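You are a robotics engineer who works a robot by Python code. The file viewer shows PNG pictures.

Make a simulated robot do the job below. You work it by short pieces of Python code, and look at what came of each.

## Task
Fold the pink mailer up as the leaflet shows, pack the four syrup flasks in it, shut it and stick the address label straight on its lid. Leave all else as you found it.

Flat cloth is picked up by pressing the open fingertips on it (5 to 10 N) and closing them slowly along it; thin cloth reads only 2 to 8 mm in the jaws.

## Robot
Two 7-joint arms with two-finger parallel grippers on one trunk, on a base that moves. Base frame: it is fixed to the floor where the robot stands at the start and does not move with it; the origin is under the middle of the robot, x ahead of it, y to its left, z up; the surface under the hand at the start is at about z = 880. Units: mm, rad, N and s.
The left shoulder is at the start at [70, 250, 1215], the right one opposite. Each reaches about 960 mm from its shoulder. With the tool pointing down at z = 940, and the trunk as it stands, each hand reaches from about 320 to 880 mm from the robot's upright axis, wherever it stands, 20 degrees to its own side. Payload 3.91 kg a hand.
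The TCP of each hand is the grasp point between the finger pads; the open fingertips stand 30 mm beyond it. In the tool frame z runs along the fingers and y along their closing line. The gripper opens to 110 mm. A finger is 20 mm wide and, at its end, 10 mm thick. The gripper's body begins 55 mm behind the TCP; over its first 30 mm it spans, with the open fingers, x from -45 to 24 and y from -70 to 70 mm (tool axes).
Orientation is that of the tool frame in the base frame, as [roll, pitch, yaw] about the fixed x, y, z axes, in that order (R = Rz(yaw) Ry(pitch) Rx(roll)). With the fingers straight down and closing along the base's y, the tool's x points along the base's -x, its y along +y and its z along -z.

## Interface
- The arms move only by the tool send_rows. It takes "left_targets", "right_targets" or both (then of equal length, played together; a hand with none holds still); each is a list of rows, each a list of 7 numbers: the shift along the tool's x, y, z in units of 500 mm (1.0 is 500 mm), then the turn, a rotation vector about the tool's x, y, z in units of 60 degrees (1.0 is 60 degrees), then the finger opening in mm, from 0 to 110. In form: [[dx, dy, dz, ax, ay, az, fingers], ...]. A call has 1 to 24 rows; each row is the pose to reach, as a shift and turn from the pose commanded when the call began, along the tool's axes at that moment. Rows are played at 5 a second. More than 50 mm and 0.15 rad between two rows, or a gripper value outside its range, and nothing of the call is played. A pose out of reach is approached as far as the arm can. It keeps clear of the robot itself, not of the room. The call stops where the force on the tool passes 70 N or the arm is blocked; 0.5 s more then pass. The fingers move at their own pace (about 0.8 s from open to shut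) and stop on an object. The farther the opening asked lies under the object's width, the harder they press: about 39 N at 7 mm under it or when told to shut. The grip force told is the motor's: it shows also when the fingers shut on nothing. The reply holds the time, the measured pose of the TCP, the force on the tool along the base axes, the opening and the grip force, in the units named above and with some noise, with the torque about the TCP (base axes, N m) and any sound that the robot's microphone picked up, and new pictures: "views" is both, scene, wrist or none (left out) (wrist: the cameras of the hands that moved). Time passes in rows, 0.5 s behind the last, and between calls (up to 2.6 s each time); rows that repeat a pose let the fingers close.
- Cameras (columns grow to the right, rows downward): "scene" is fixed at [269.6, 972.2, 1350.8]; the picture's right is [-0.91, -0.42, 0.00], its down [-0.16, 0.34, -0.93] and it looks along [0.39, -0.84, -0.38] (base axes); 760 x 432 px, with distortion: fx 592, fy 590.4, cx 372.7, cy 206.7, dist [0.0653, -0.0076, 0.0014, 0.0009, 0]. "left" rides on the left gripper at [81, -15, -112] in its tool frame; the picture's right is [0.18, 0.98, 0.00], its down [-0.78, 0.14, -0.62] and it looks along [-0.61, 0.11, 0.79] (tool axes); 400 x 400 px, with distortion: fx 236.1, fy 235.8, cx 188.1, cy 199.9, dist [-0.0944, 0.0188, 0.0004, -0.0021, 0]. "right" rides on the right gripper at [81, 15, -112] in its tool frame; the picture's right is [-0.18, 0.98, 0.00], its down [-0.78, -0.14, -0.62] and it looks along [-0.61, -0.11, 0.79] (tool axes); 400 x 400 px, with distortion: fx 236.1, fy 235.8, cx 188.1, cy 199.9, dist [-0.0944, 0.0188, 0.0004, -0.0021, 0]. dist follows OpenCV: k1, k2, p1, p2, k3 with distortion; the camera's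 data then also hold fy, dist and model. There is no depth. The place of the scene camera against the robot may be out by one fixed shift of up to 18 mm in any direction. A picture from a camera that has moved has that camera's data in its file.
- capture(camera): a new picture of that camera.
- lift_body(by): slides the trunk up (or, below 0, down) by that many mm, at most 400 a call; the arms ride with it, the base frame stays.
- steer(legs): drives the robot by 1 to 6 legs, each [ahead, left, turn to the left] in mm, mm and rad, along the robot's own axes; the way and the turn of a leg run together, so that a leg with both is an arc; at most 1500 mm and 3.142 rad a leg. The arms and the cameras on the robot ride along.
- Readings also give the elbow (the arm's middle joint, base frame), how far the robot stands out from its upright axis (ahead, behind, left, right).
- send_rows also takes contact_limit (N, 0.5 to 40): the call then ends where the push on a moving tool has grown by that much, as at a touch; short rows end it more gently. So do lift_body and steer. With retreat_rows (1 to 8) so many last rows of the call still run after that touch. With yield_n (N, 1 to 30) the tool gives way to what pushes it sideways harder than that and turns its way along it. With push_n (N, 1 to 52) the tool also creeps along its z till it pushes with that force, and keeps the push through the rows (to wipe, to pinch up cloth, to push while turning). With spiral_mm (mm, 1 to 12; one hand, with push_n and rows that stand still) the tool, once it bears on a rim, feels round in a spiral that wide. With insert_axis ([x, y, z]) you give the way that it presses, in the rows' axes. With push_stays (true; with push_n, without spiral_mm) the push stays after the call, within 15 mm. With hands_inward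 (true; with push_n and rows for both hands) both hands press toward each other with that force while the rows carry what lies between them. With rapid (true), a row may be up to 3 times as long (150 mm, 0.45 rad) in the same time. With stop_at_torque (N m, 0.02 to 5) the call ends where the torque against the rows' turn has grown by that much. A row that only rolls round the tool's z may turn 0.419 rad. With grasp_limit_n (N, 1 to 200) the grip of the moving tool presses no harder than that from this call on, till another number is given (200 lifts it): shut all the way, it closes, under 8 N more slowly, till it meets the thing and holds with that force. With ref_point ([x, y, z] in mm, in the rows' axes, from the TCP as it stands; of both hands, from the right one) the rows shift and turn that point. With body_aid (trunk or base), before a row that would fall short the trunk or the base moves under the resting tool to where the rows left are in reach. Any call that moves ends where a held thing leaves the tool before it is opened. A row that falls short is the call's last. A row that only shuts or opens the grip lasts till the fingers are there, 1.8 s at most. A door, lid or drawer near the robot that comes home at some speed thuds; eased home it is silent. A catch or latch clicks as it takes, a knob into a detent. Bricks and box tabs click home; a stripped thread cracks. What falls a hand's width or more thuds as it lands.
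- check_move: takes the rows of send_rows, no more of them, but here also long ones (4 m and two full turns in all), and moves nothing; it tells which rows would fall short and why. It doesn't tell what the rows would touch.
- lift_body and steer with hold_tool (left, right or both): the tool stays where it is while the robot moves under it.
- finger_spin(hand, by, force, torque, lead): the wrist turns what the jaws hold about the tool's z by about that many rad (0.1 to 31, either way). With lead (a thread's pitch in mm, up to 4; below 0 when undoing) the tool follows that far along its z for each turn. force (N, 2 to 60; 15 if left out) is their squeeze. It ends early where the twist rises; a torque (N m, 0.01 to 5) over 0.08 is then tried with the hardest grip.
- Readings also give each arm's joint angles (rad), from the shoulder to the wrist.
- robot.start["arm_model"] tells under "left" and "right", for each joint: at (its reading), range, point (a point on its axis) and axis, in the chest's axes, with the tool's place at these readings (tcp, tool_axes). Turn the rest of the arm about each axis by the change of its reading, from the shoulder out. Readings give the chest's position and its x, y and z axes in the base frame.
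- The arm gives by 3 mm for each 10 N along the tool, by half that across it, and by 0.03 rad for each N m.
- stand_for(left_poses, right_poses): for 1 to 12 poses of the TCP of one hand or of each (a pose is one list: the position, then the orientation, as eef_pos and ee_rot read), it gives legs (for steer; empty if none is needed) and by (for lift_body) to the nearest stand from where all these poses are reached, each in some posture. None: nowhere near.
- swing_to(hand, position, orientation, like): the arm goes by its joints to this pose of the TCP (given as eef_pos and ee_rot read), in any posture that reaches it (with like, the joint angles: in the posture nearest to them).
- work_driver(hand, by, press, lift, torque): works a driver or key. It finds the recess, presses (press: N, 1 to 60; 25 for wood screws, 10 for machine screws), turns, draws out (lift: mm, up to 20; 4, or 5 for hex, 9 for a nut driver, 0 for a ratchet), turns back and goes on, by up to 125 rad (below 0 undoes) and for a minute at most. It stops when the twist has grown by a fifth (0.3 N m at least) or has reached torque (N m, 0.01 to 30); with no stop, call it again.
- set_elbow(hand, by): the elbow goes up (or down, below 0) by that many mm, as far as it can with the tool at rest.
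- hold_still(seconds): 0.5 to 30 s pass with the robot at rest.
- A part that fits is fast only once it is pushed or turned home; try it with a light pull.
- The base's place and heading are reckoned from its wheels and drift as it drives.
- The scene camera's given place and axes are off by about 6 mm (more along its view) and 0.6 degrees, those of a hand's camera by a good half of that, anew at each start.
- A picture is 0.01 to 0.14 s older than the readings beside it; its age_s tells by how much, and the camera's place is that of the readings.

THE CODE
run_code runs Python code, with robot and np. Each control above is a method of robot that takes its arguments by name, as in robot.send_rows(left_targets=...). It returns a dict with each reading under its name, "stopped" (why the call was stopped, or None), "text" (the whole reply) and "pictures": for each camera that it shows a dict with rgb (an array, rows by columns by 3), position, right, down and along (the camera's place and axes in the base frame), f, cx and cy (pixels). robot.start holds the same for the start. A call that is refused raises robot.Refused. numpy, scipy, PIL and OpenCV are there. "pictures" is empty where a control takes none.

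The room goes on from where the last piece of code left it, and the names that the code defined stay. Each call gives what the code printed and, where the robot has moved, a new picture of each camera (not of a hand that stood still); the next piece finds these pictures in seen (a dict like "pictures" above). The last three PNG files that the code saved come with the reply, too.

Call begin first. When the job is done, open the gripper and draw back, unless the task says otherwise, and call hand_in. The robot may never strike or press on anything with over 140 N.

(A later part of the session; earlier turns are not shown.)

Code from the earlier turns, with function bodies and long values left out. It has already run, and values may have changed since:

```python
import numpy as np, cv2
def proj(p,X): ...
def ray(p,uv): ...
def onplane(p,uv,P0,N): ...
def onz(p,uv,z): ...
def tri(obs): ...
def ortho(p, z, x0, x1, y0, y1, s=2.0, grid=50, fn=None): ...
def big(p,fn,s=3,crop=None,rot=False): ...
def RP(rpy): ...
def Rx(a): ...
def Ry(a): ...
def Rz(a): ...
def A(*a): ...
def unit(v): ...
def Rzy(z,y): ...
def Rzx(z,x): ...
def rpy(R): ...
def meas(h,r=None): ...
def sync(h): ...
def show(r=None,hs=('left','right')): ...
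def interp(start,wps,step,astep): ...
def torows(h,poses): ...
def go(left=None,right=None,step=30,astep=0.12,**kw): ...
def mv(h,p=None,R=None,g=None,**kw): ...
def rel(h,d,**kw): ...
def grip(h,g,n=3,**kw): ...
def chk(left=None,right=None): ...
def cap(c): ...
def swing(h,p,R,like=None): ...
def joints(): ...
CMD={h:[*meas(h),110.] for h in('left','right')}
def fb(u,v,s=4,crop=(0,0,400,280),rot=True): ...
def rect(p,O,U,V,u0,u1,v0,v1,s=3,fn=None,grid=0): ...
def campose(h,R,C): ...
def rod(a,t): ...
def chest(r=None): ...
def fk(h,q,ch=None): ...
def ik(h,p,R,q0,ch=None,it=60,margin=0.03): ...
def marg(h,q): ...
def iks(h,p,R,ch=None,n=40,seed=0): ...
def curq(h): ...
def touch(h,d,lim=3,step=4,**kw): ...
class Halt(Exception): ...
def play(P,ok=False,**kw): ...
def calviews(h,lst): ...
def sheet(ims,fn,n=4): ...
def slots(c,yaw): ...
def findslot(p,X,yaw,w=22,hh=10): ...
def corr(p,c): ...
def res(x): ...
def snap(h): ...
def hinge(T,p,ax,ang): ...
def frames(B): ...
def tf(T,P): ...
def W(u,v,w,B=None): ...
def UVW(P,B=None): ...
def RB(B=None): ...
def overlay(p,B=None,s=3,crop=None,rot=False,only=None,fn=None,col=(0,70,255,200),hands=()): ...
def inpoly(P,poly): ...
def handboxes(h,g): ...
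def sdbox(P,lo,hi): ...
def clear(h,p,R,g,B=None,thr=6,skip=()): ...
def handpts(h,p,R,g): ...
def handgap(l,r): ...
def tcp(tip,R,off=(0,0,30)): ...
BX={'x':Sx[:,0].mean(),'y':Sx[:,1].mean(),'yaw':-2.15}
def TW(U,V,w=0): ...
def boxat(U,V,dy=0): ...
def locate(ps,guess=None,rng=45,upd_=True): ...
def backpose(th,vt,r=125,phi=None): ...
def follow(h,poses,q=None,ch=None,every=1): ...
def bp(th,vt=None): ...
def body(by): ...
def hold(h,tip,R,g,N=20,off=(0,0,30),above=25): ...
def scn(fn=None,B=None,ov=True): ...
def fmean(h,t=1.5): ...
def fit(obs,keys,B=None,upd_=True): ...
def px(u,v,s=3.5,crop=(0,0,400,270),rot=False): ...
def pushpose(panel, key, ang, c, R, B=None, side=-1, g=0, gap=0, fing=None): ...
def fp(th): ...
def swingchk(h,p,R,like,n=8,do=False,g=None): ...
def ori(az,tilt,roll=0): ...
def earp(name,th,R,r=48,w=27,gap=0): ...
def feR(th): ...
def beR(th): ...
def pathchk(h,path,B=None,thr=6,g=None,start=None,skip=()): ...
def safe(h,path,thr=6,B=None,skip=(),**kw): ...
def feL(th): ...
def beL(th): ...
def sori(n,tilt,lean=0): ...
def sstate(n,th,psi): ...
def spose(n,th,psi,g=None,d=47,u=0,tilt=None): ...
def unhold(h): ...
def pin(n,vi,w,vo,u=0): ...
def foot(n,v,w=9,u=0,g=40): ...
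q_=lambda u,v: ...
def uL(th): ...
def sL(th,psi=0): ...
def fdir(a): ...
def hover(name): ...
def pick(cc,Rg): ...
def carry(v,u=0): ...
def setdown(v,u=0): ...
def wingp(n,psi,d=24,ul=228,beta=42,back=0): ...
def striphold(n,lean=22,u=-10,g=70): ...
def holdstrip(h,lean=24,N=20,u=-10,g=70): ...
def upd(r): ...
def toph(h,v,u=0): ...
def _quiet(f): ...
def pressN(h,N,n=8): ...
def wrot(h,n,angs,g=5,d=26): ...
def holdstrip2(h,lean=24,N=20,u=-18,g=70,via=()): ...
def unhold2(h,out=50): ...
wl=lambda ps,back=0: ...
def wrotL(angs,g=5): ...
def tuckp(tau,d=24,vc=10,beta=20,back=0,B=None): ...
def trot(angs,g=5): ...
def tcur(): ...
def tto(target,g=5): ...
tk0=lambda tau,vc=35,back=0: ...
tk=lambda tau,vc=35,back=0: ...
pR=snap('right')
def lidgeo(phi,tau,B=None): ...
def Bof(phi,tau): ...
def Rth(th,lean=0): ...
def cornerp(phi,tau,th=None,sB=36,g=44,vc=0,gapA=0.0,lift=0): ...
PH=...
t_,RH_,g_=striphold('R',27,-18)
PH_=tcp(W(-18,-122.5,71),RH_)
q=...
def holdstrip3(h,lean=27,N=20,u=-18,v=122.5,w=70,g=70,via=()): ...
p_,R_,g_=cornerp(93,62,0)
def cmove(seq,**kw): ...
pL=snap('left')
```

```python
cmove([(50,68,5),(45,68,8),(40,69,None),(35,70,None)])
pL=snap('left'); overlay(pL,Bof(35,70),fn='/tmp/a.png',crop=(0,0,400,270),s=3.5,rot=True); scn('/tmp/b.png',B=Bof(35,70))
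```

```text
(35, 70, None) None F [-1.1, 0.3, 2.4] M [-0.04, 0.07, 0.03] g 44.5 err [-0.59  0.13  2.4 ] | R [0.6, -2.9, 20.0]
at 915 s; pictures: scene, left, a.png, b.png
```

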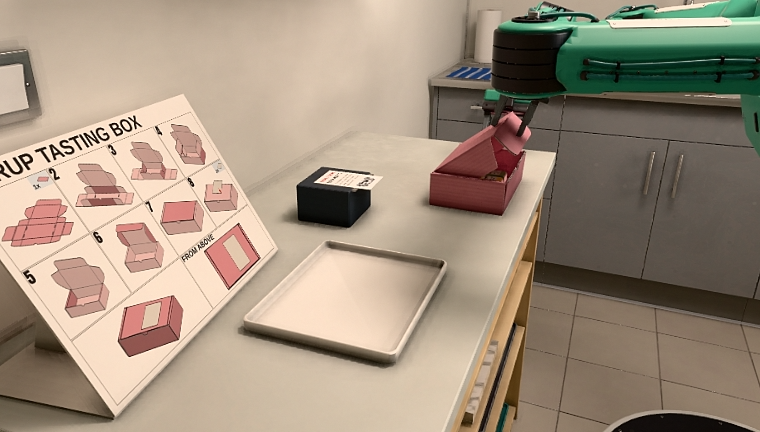

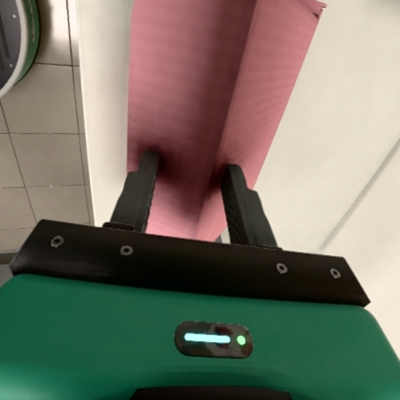

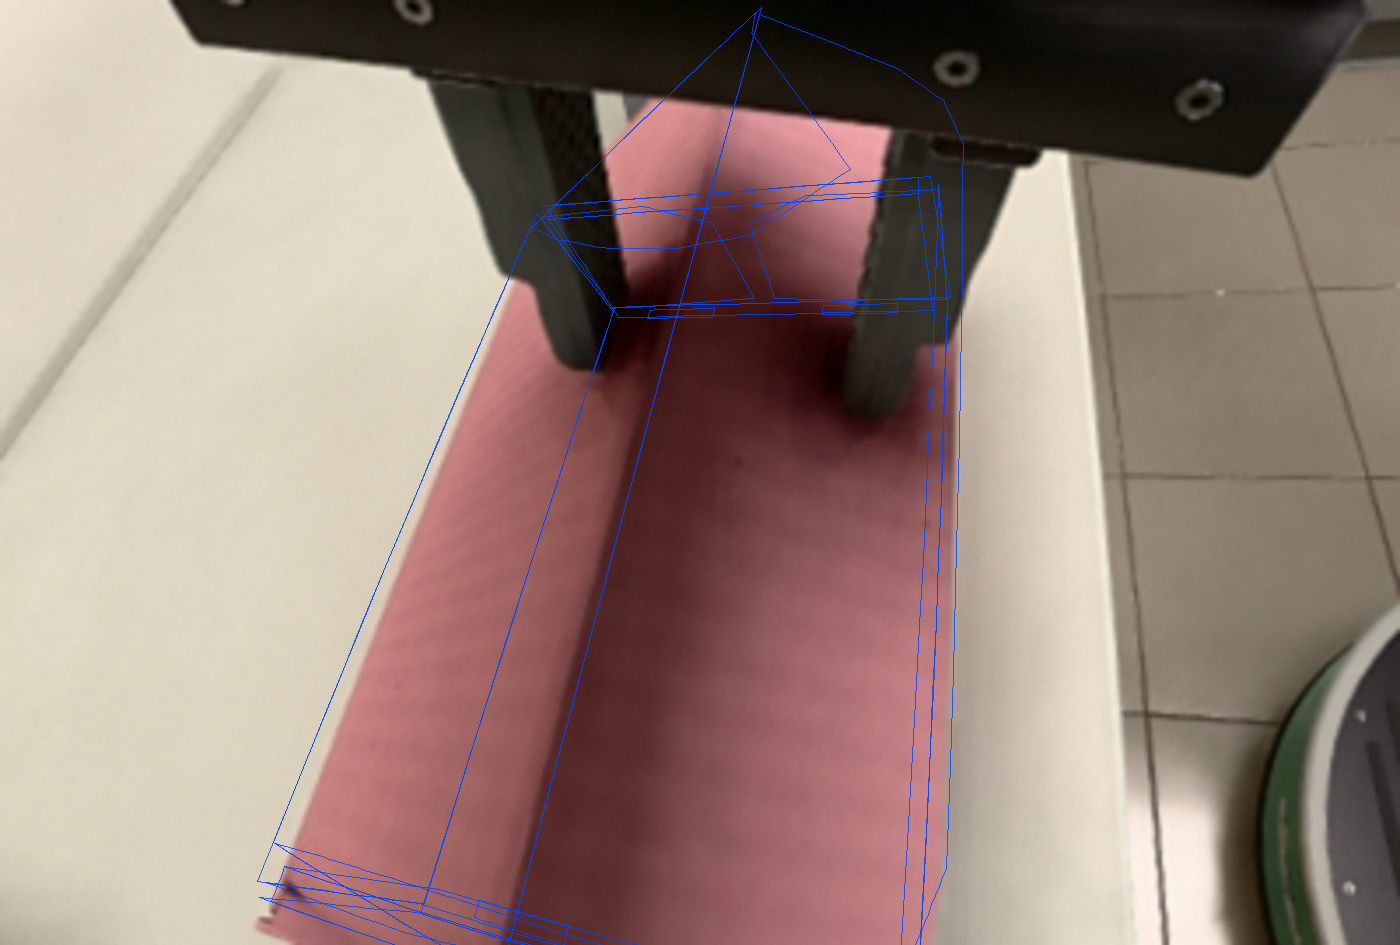

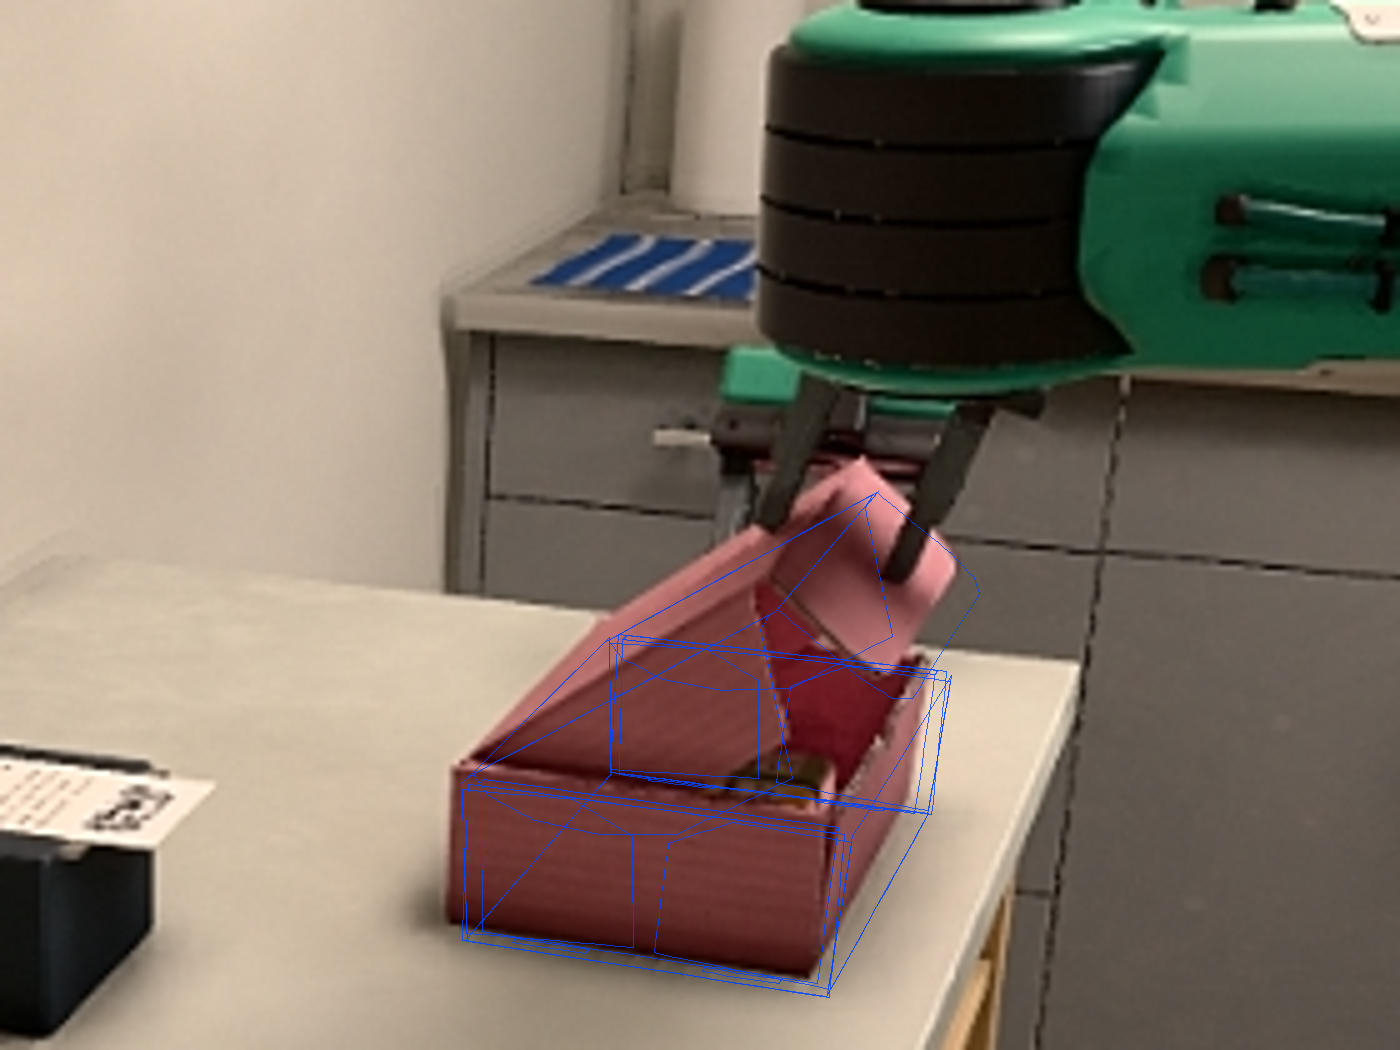

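```python
cmove([(34,75,None),(33.5,80,None),(33,85,None)])
cmove([(32.5,90,None),(32,94,None),(31,98,None)])
pL=snap('left'); overlay(pL,Bof(31,98),fn='/tmp/a.png',crop=(0,0,400,270),s=3.5,rot=True); scn('/tmp/b.png',B=Bof(31,98),ov=False)
pR=snap('right'); overlay(pR,Bof(31,98),fn='/tmp/c.png',crop=(0,0,400,270),s=3.5,rot=True)
```

```text
(33, 85, None) None F [-4.6, -1.0, 3.3] M [-0.07, 0.1, -0.02] g 44.5 err [ 0.29 -0.78  3.82] | R [1.0, -2.5, 19.1]
(31, 98, None) None F [-4.0, -0.2, 3.0] M [0.05, 0.16, 0.04] g 44.8 err [-0.47 -0.48  3.21] | R [1.3, -2.6, 20.0]
at 917 s; pictures: scene, left, a.png, b.png, c.png
```

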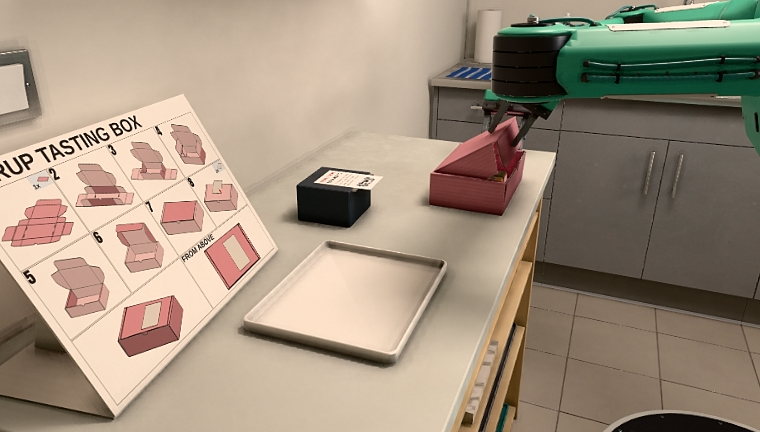

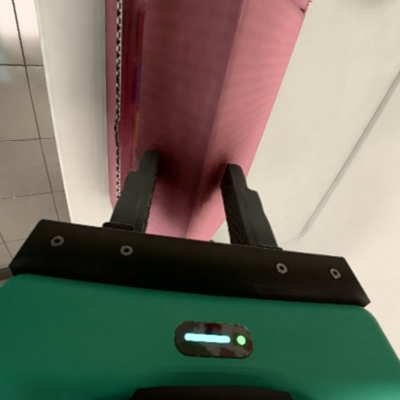

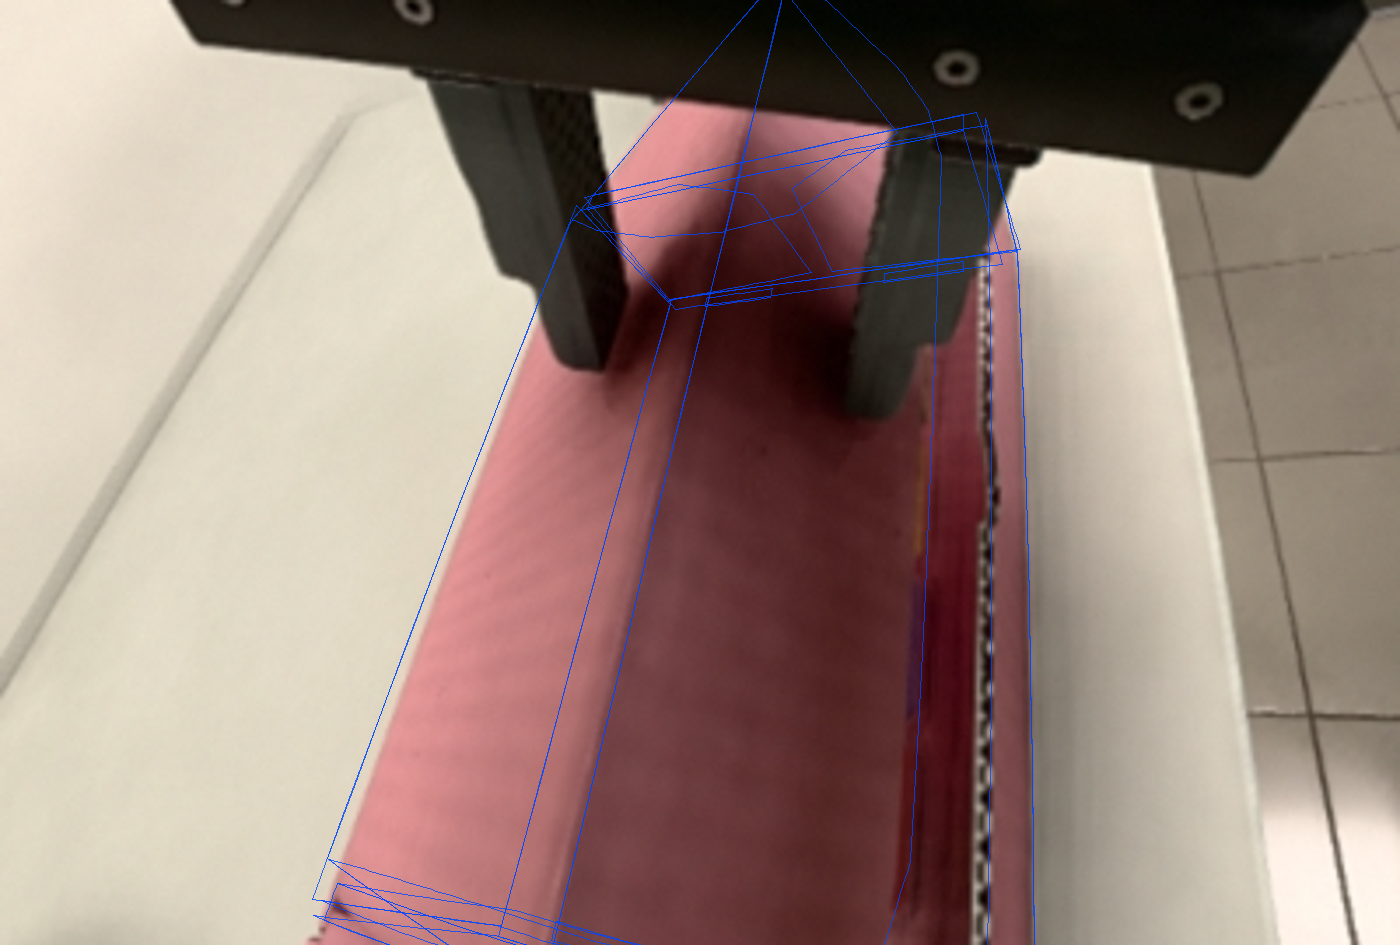

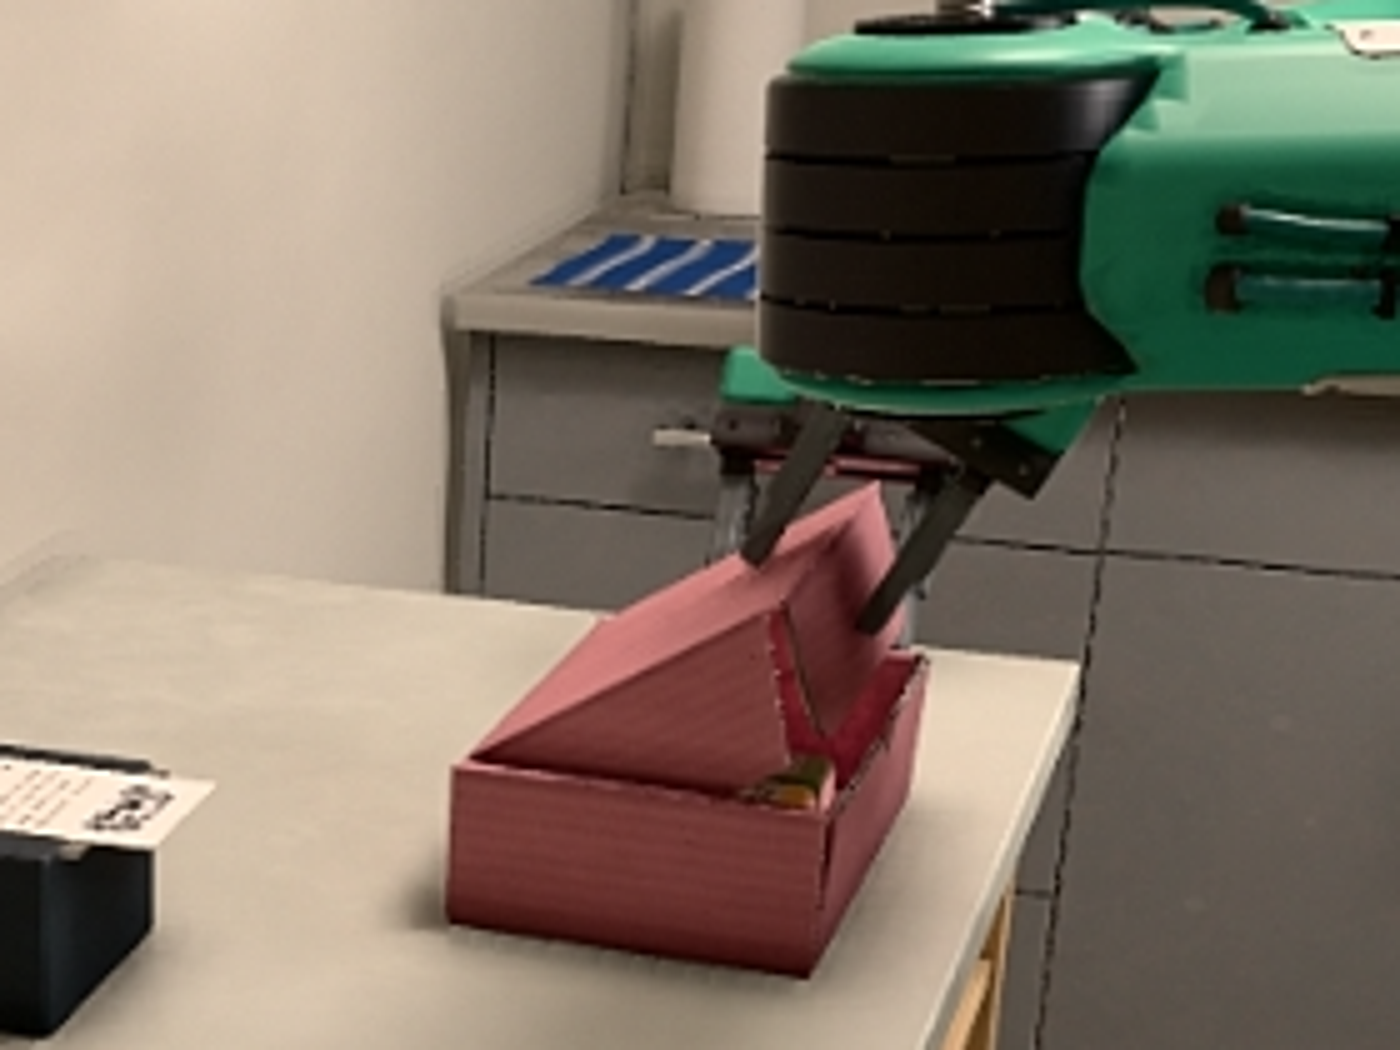

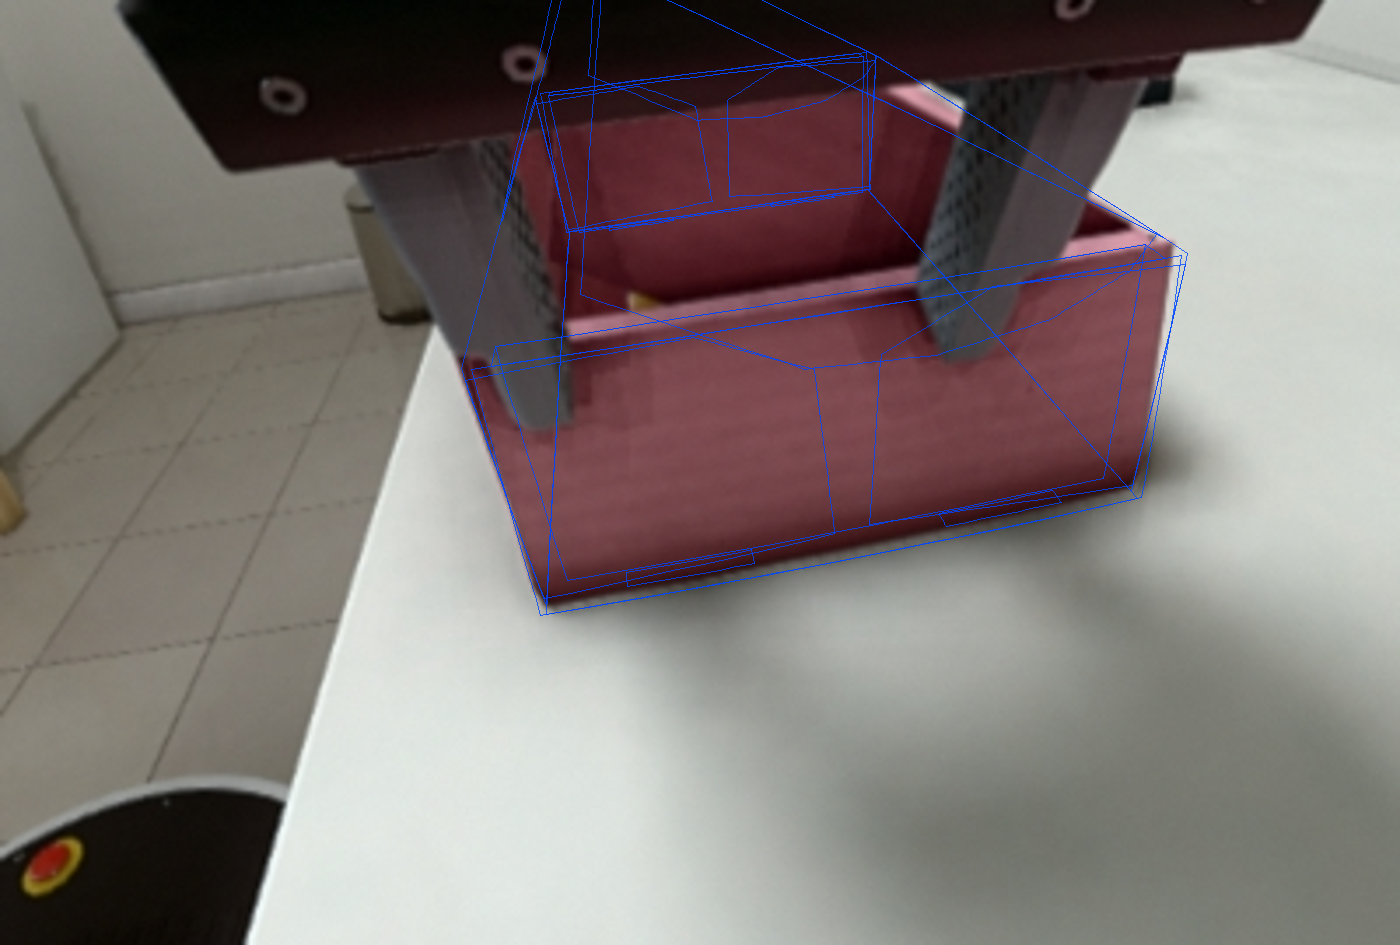

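```python
cmove([(29,97.5,None),(27,97,None),(25,96.5,None)])
pL=snap('left'); overlay(pL,Bof(25,97),fn='/tmp/a.png',crop=(0,0,400,270),s=3.5,rot=True)
r=cmove([(23,96.5,None),(21,96,None),(18.5,95,None)])
pL=snap('left'); overlay(pL,Bof(19,96),fn='/tmp/c.png',crop=(0,0,400,270),s=3.5,rot=True); scn('/tmp/b.png',ov=False)
```

```text
(25, 96.5, None) None F [-1.6, 0.7, 1.8] M [-0.04, 0.03, 0.03] g 44.2 err [-0.15 -1.93  4.81] | R [0.5, -3.1, 19.3]
(18.5, 95, None) None F [-1.6, -0.3, 1.9] M [0.05, -0.01, -0.03] g 44.2 err [0.99 0.96 3.22] | R [0.1, -2.1, 19.3]
at 921 s; pictures: scene, left, a.png, c.png, b.png
```

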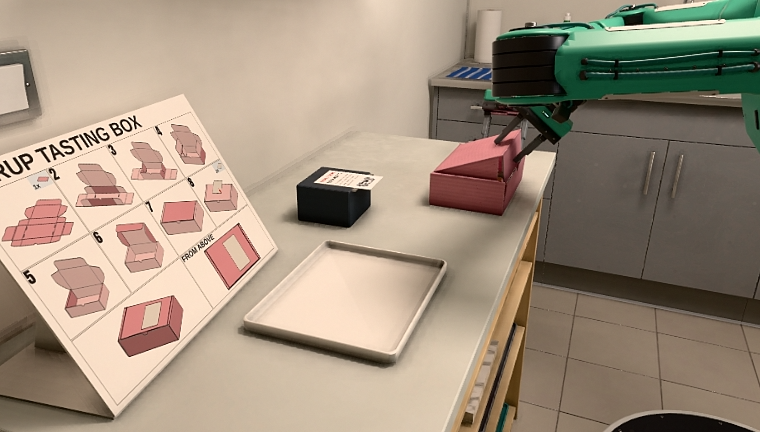

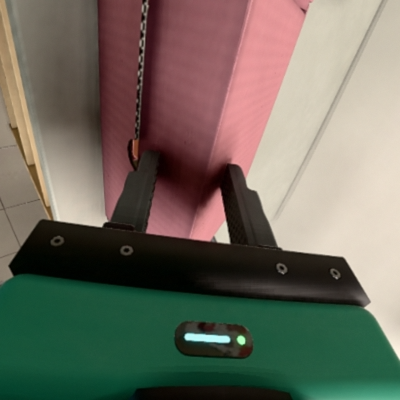

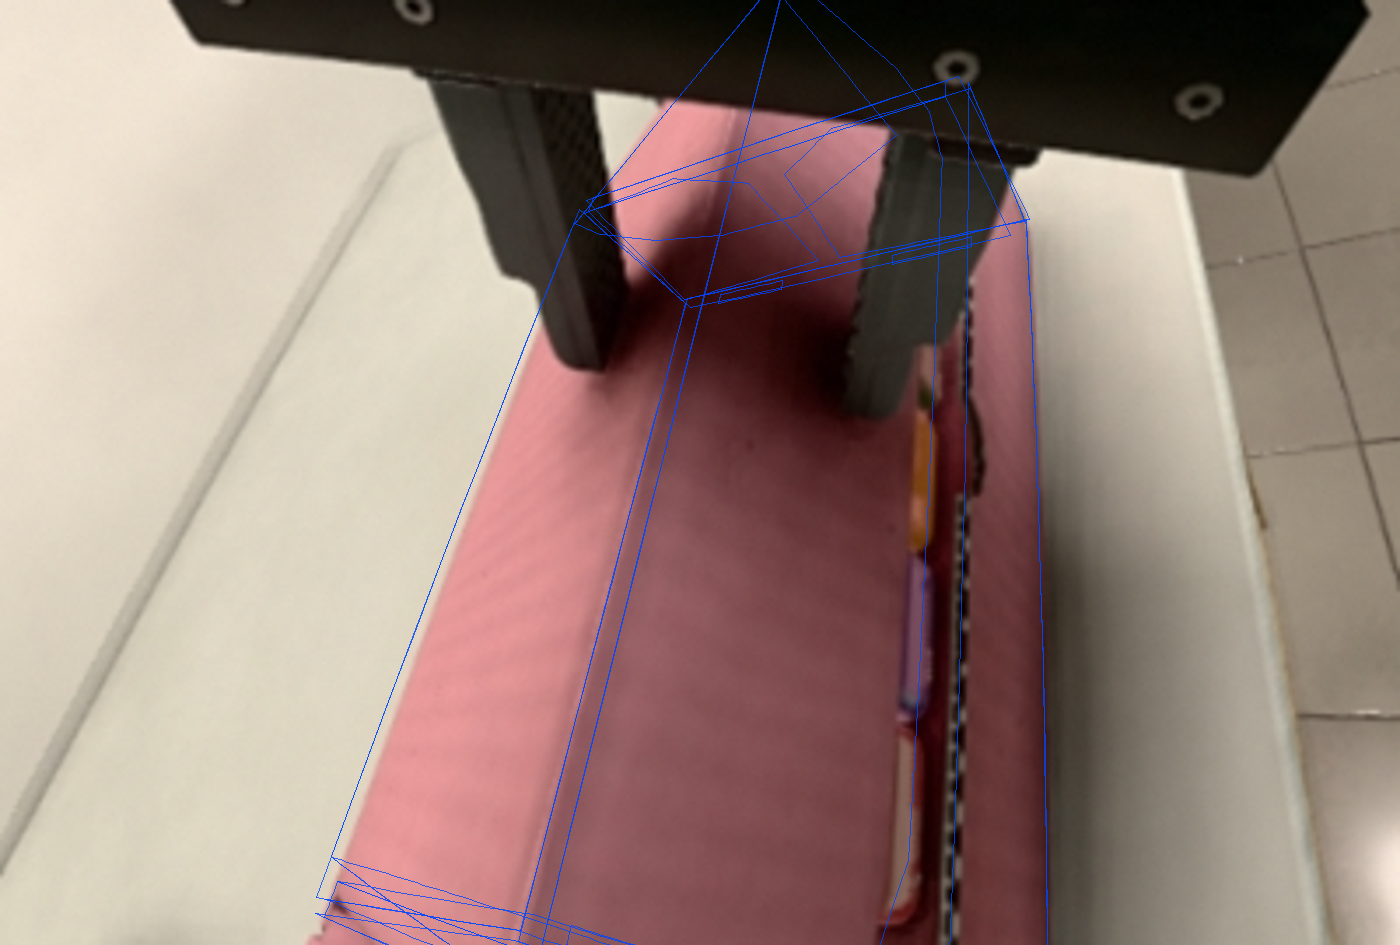

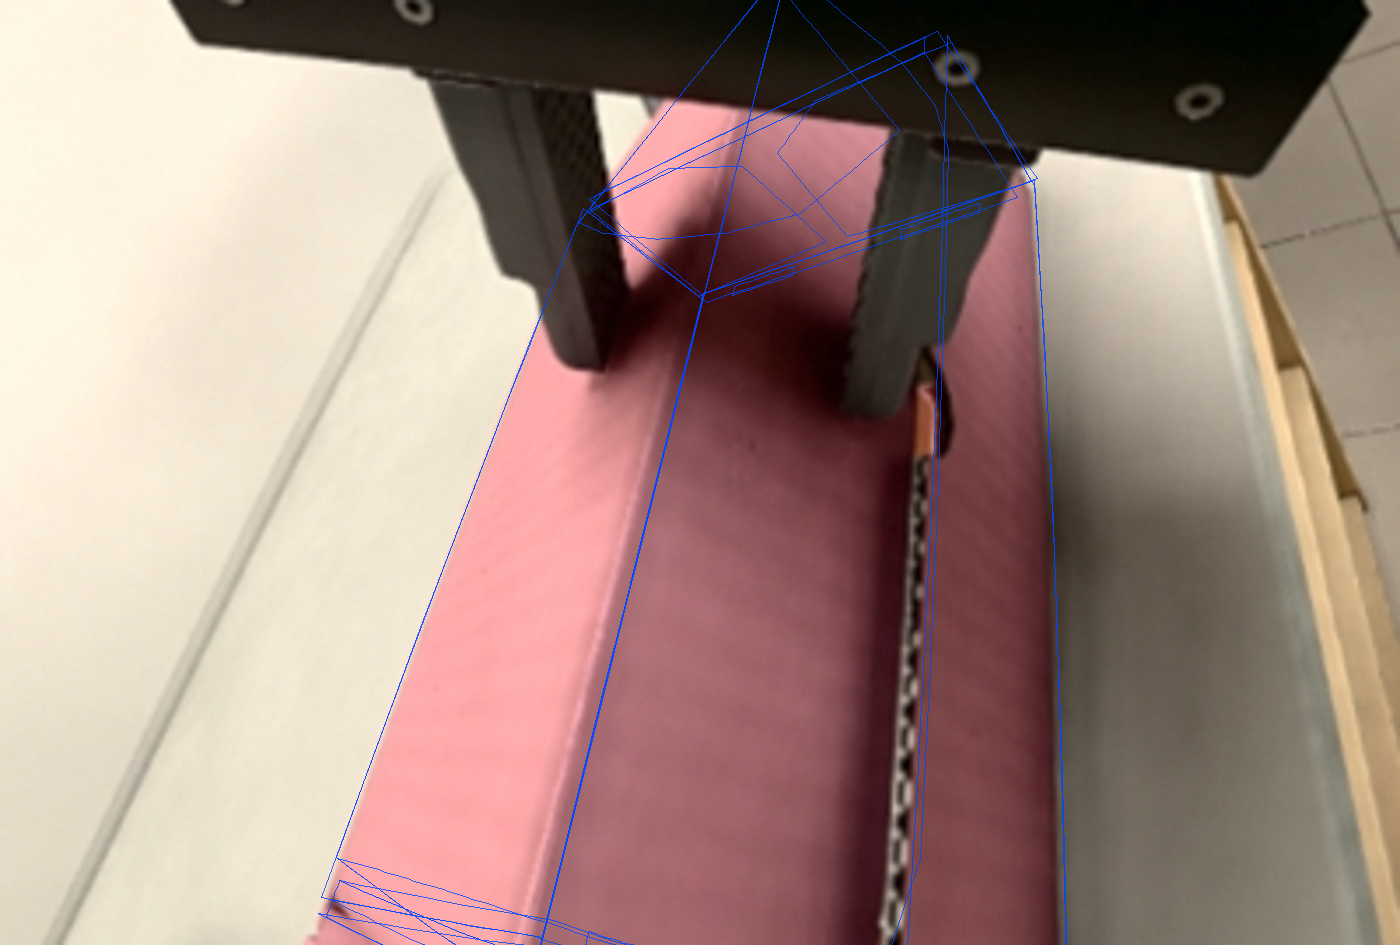

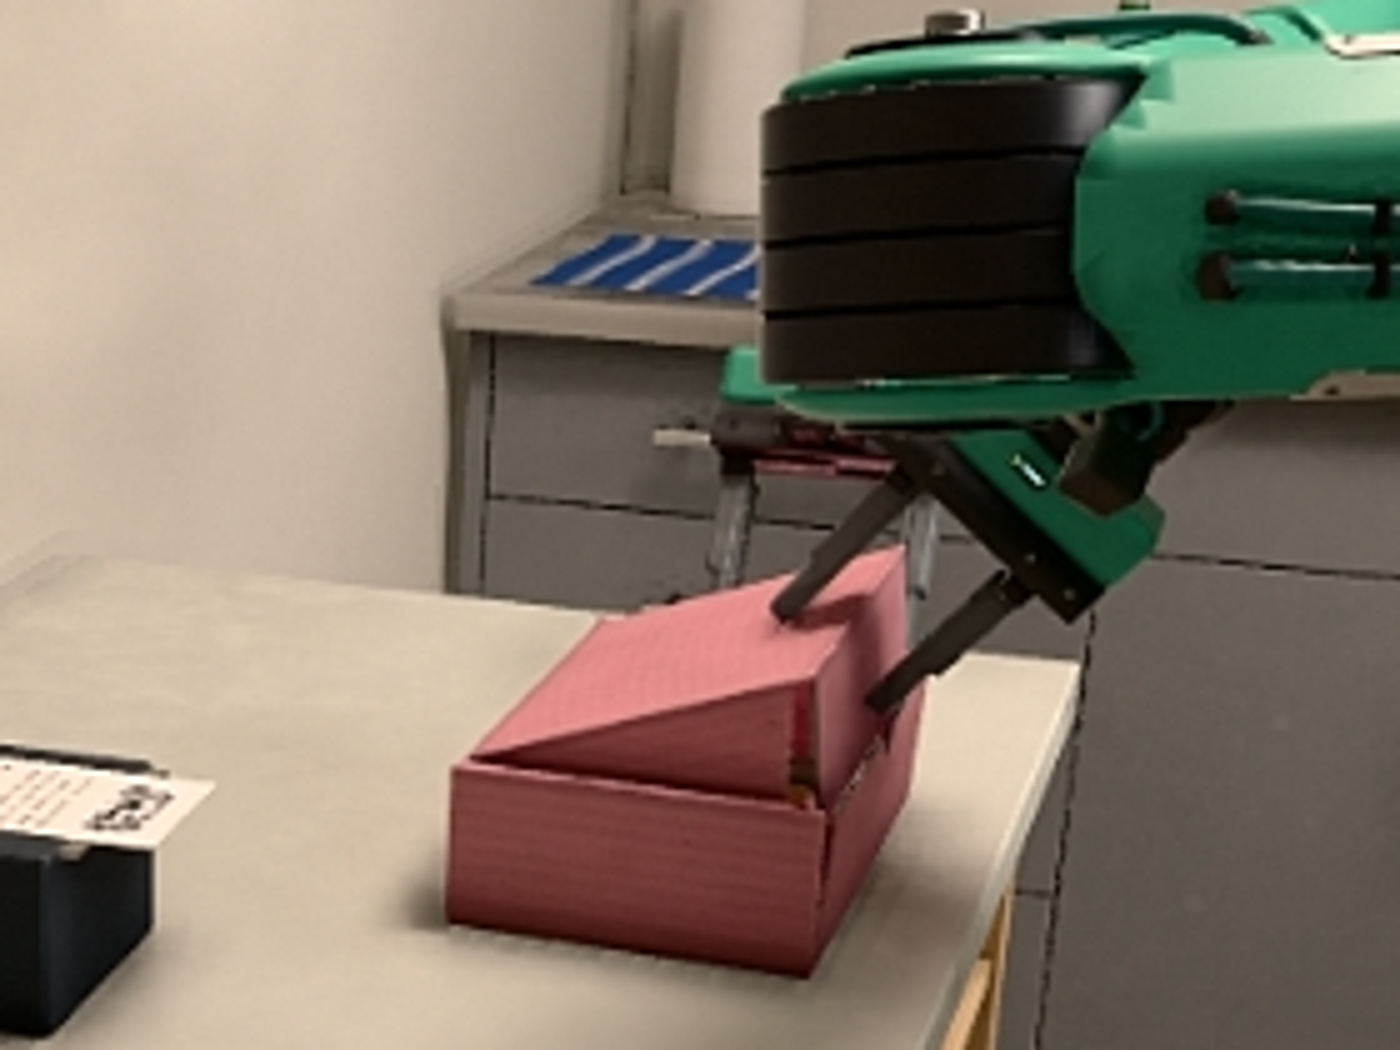

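```python
r=cmove([(17.5,95,None),(16.5,94.5,None)])
p_,R_,g_=CMD['left']; Atip=UVW(p_+R_@A(0,22,30)); H=lidgeo(0,90)[0]; d_=A(Atip[0],Atip[2])-H
rA=np.hypot(*d_); aA=np.degrees(np.arctan2(d_[1],-d_[0])); th0=np.degrees(np.arcsin((RB().T@R_)[0,2])); print(Atip,rA,aA,th0)
def Ap(ang,th,g=44,rA=rA):
    R=Rth(th); a=np.radians(ang); return tcp(W(H[0]-rA*np.cos(a),0,H[1]+rA*np.sin(a)),R,(0,g/2,30)),R,g
def amove(seq,**kw):
    r=_quiet(lambda: go(left=[Ap(*s) for s in seq],step=8,quiet=True,ok=True,**kw)); h='left'; p_,R_=meas(h)
    print(seq[-1],r['stopped'],'F',r[h+'_ft_force'],'A tip',UVW(p_+R_@A(0,22,30)),'| R',r['right_ft_force']); return r
amove([(aA,th0-5),(aA-0.5,th0-12),(aA-1,th0-20),(aA-2,10),(aA-3,3)])
amove([(12,0),(10,0),(8,0)])
pL=snap('left'); overlay(pL,Bof(9,90),fn='/tmp/c.png',crop=(0,0,400,270),s=3.5,rot=True); scn('/tmp/b.png',ov=False)
```

```text
(16.5, 94.5, None) None F [-2.7, 0.1, 3.0] M [-0.02, 0.01, 0.02] g 44.2 err [ 0.08 -0.66  2.61] | R [0.9, -2.7, 19.8]
[-35.92   0.   104.5 ] 120.85303131874691 17.068922967934988 41.17966777880247
(14.068922967934988, 3) stopped in row 4 (left hand): the held thing left the tool; the commanded pose is now the measured one F [0.1, 0.0, 0.2] A tip [-36.26   0.78 105.04] | R [0.7, -3.5, 19.7]
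(8, 0) None F [0.1, -0.2, 2.5] A tip [-38.27   0.15  86.94] | R [-0.2, -3.2, 19.8]
at 925 s; pictures: scene, left, c.png, b.png
```

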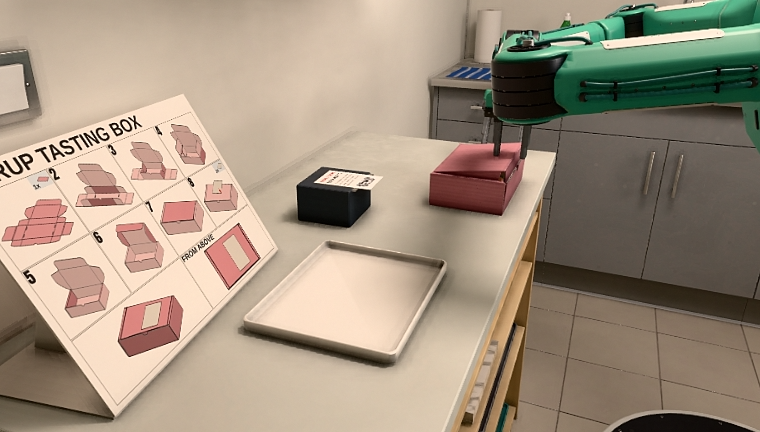

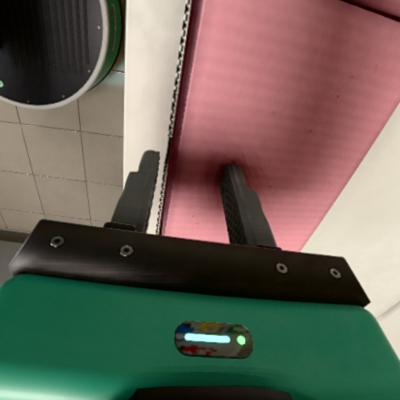

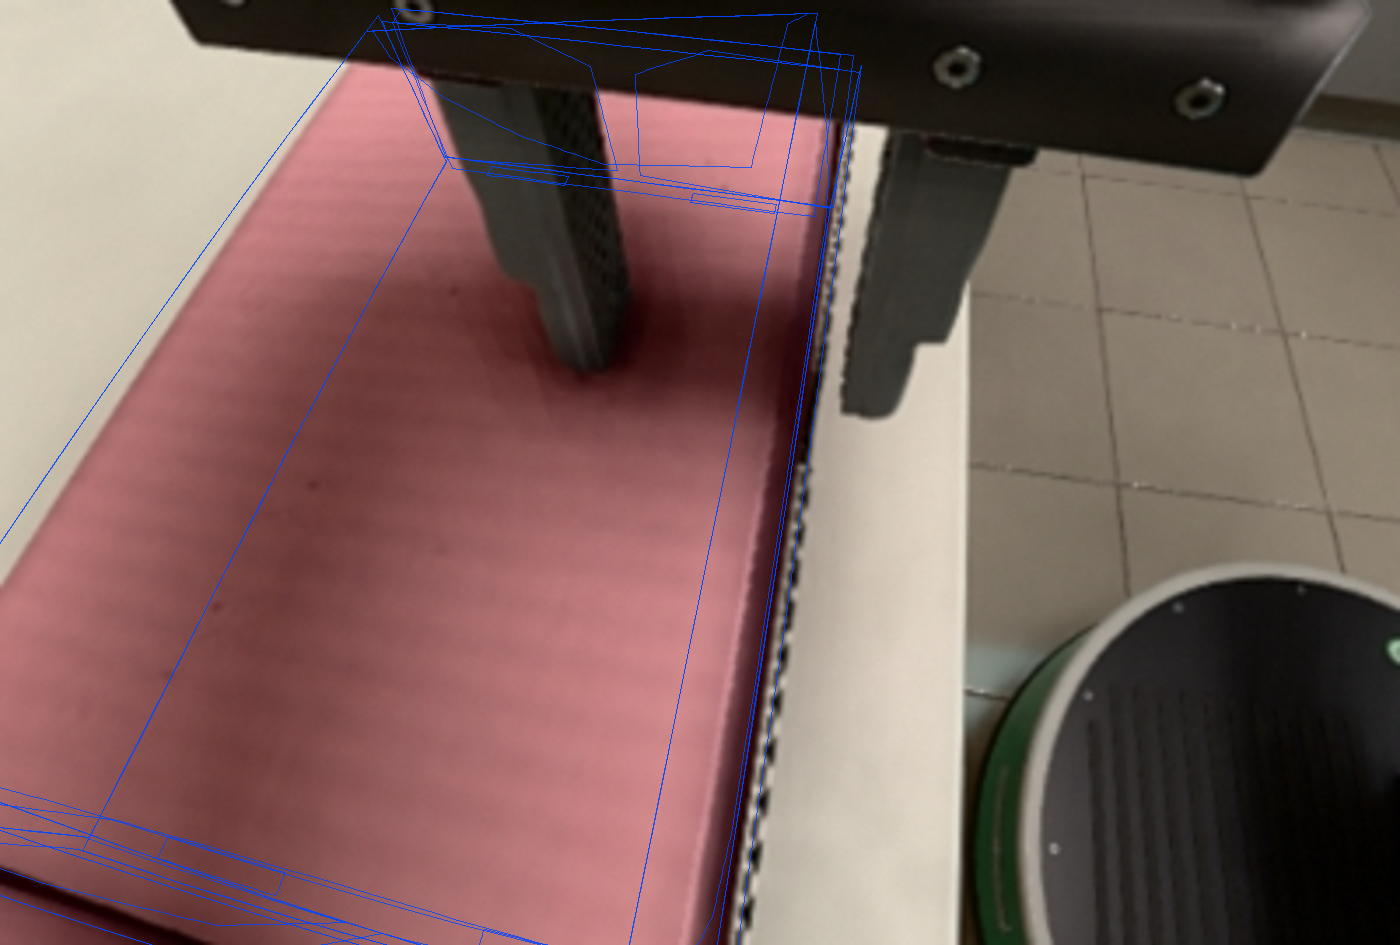

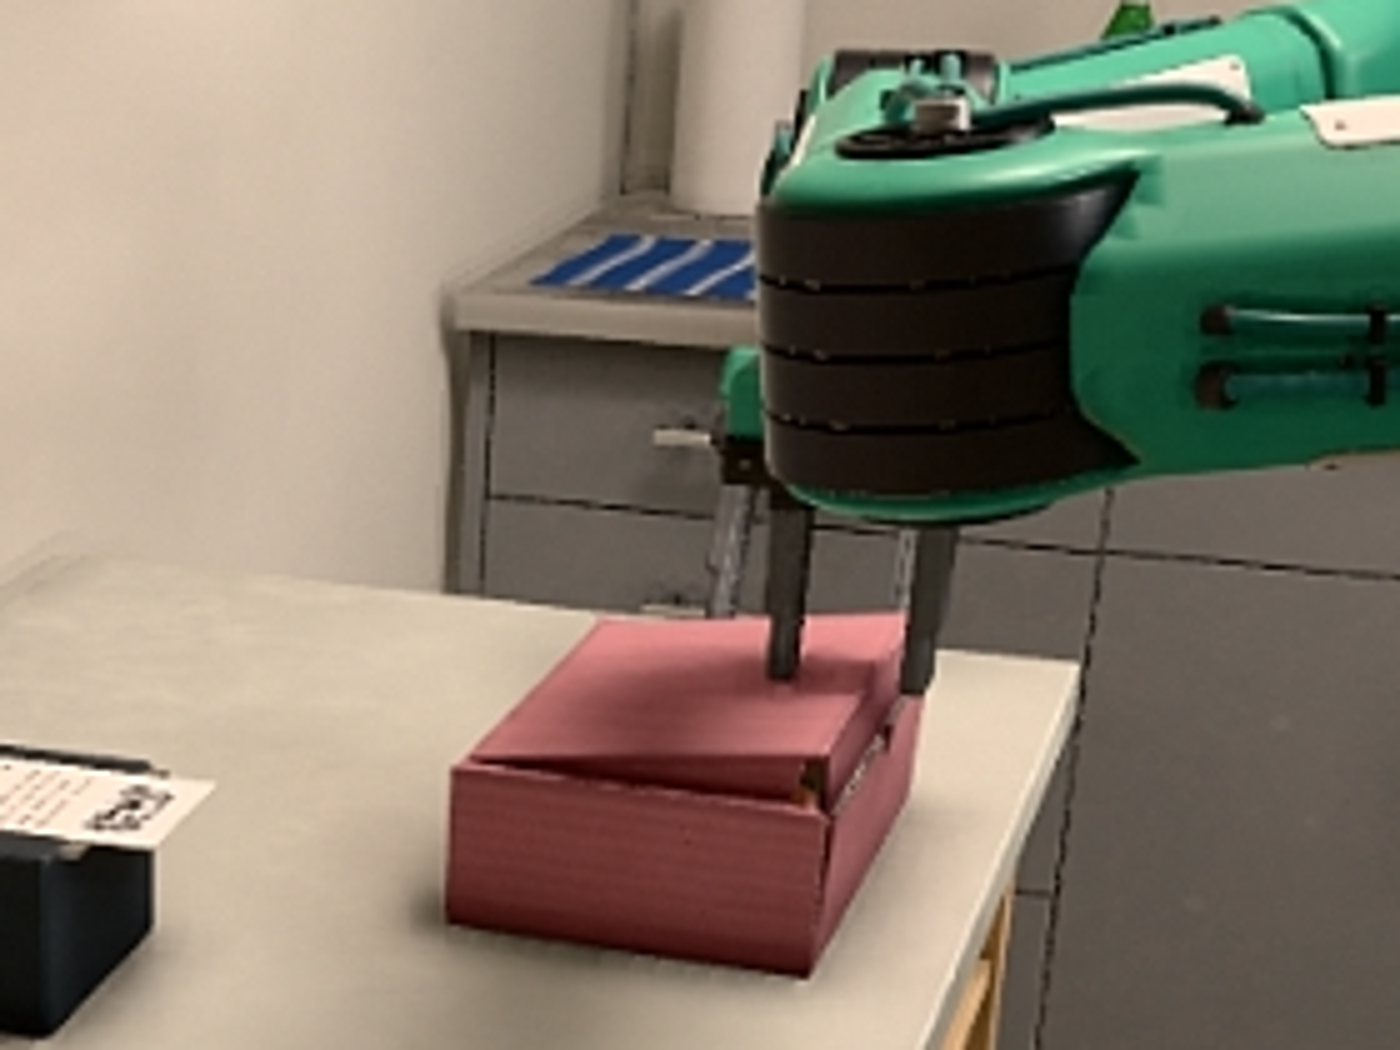

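```python
go(left=[Ap(8,0,g=56)]*2,quiet=True,ok=True)
def Atp(): p_,R_=meas('left'); return UVW(p_+R_@A(0,28,30))
for w in (80,75,72,70,68):
    r=_quiet(lambda: go(left=[(tcp(W(-41,0,w),Rth(0),(0,28,30)),Rth(0),56)]*3,step=3,quiet=True,ok=True))
    print(w,r['stopped'],Atp(),r['left_mean force'])
    if r['left_mean force'][2]>8: break
pL=snap('left'); overlay(pL,Bof(0,88),fn='/tmp/c.png',crop=(0,0,400,270),s=3.5,rot=True); scn('/tmp/b.png',ov=False)
```

```text
80 None [-38.63  -0.25  81.4 ] [0.36, -0.03, 2.0]
75 None [-39.66  -1.52  76.2 ] [0.48, 0.13, 1.42]
72 None [-39.73  -0.52  73.4 ] [-0.32, -0.18, 1.75]
70 None [-38.22  -1.31  70.04] [-0.55, 0.0, 1.35]
68 None [-38.12   0.03  68.6 ] [-0.97, -0.38, 1.4]
at 931 s; pictures: scene, left, c.png, b.png
```

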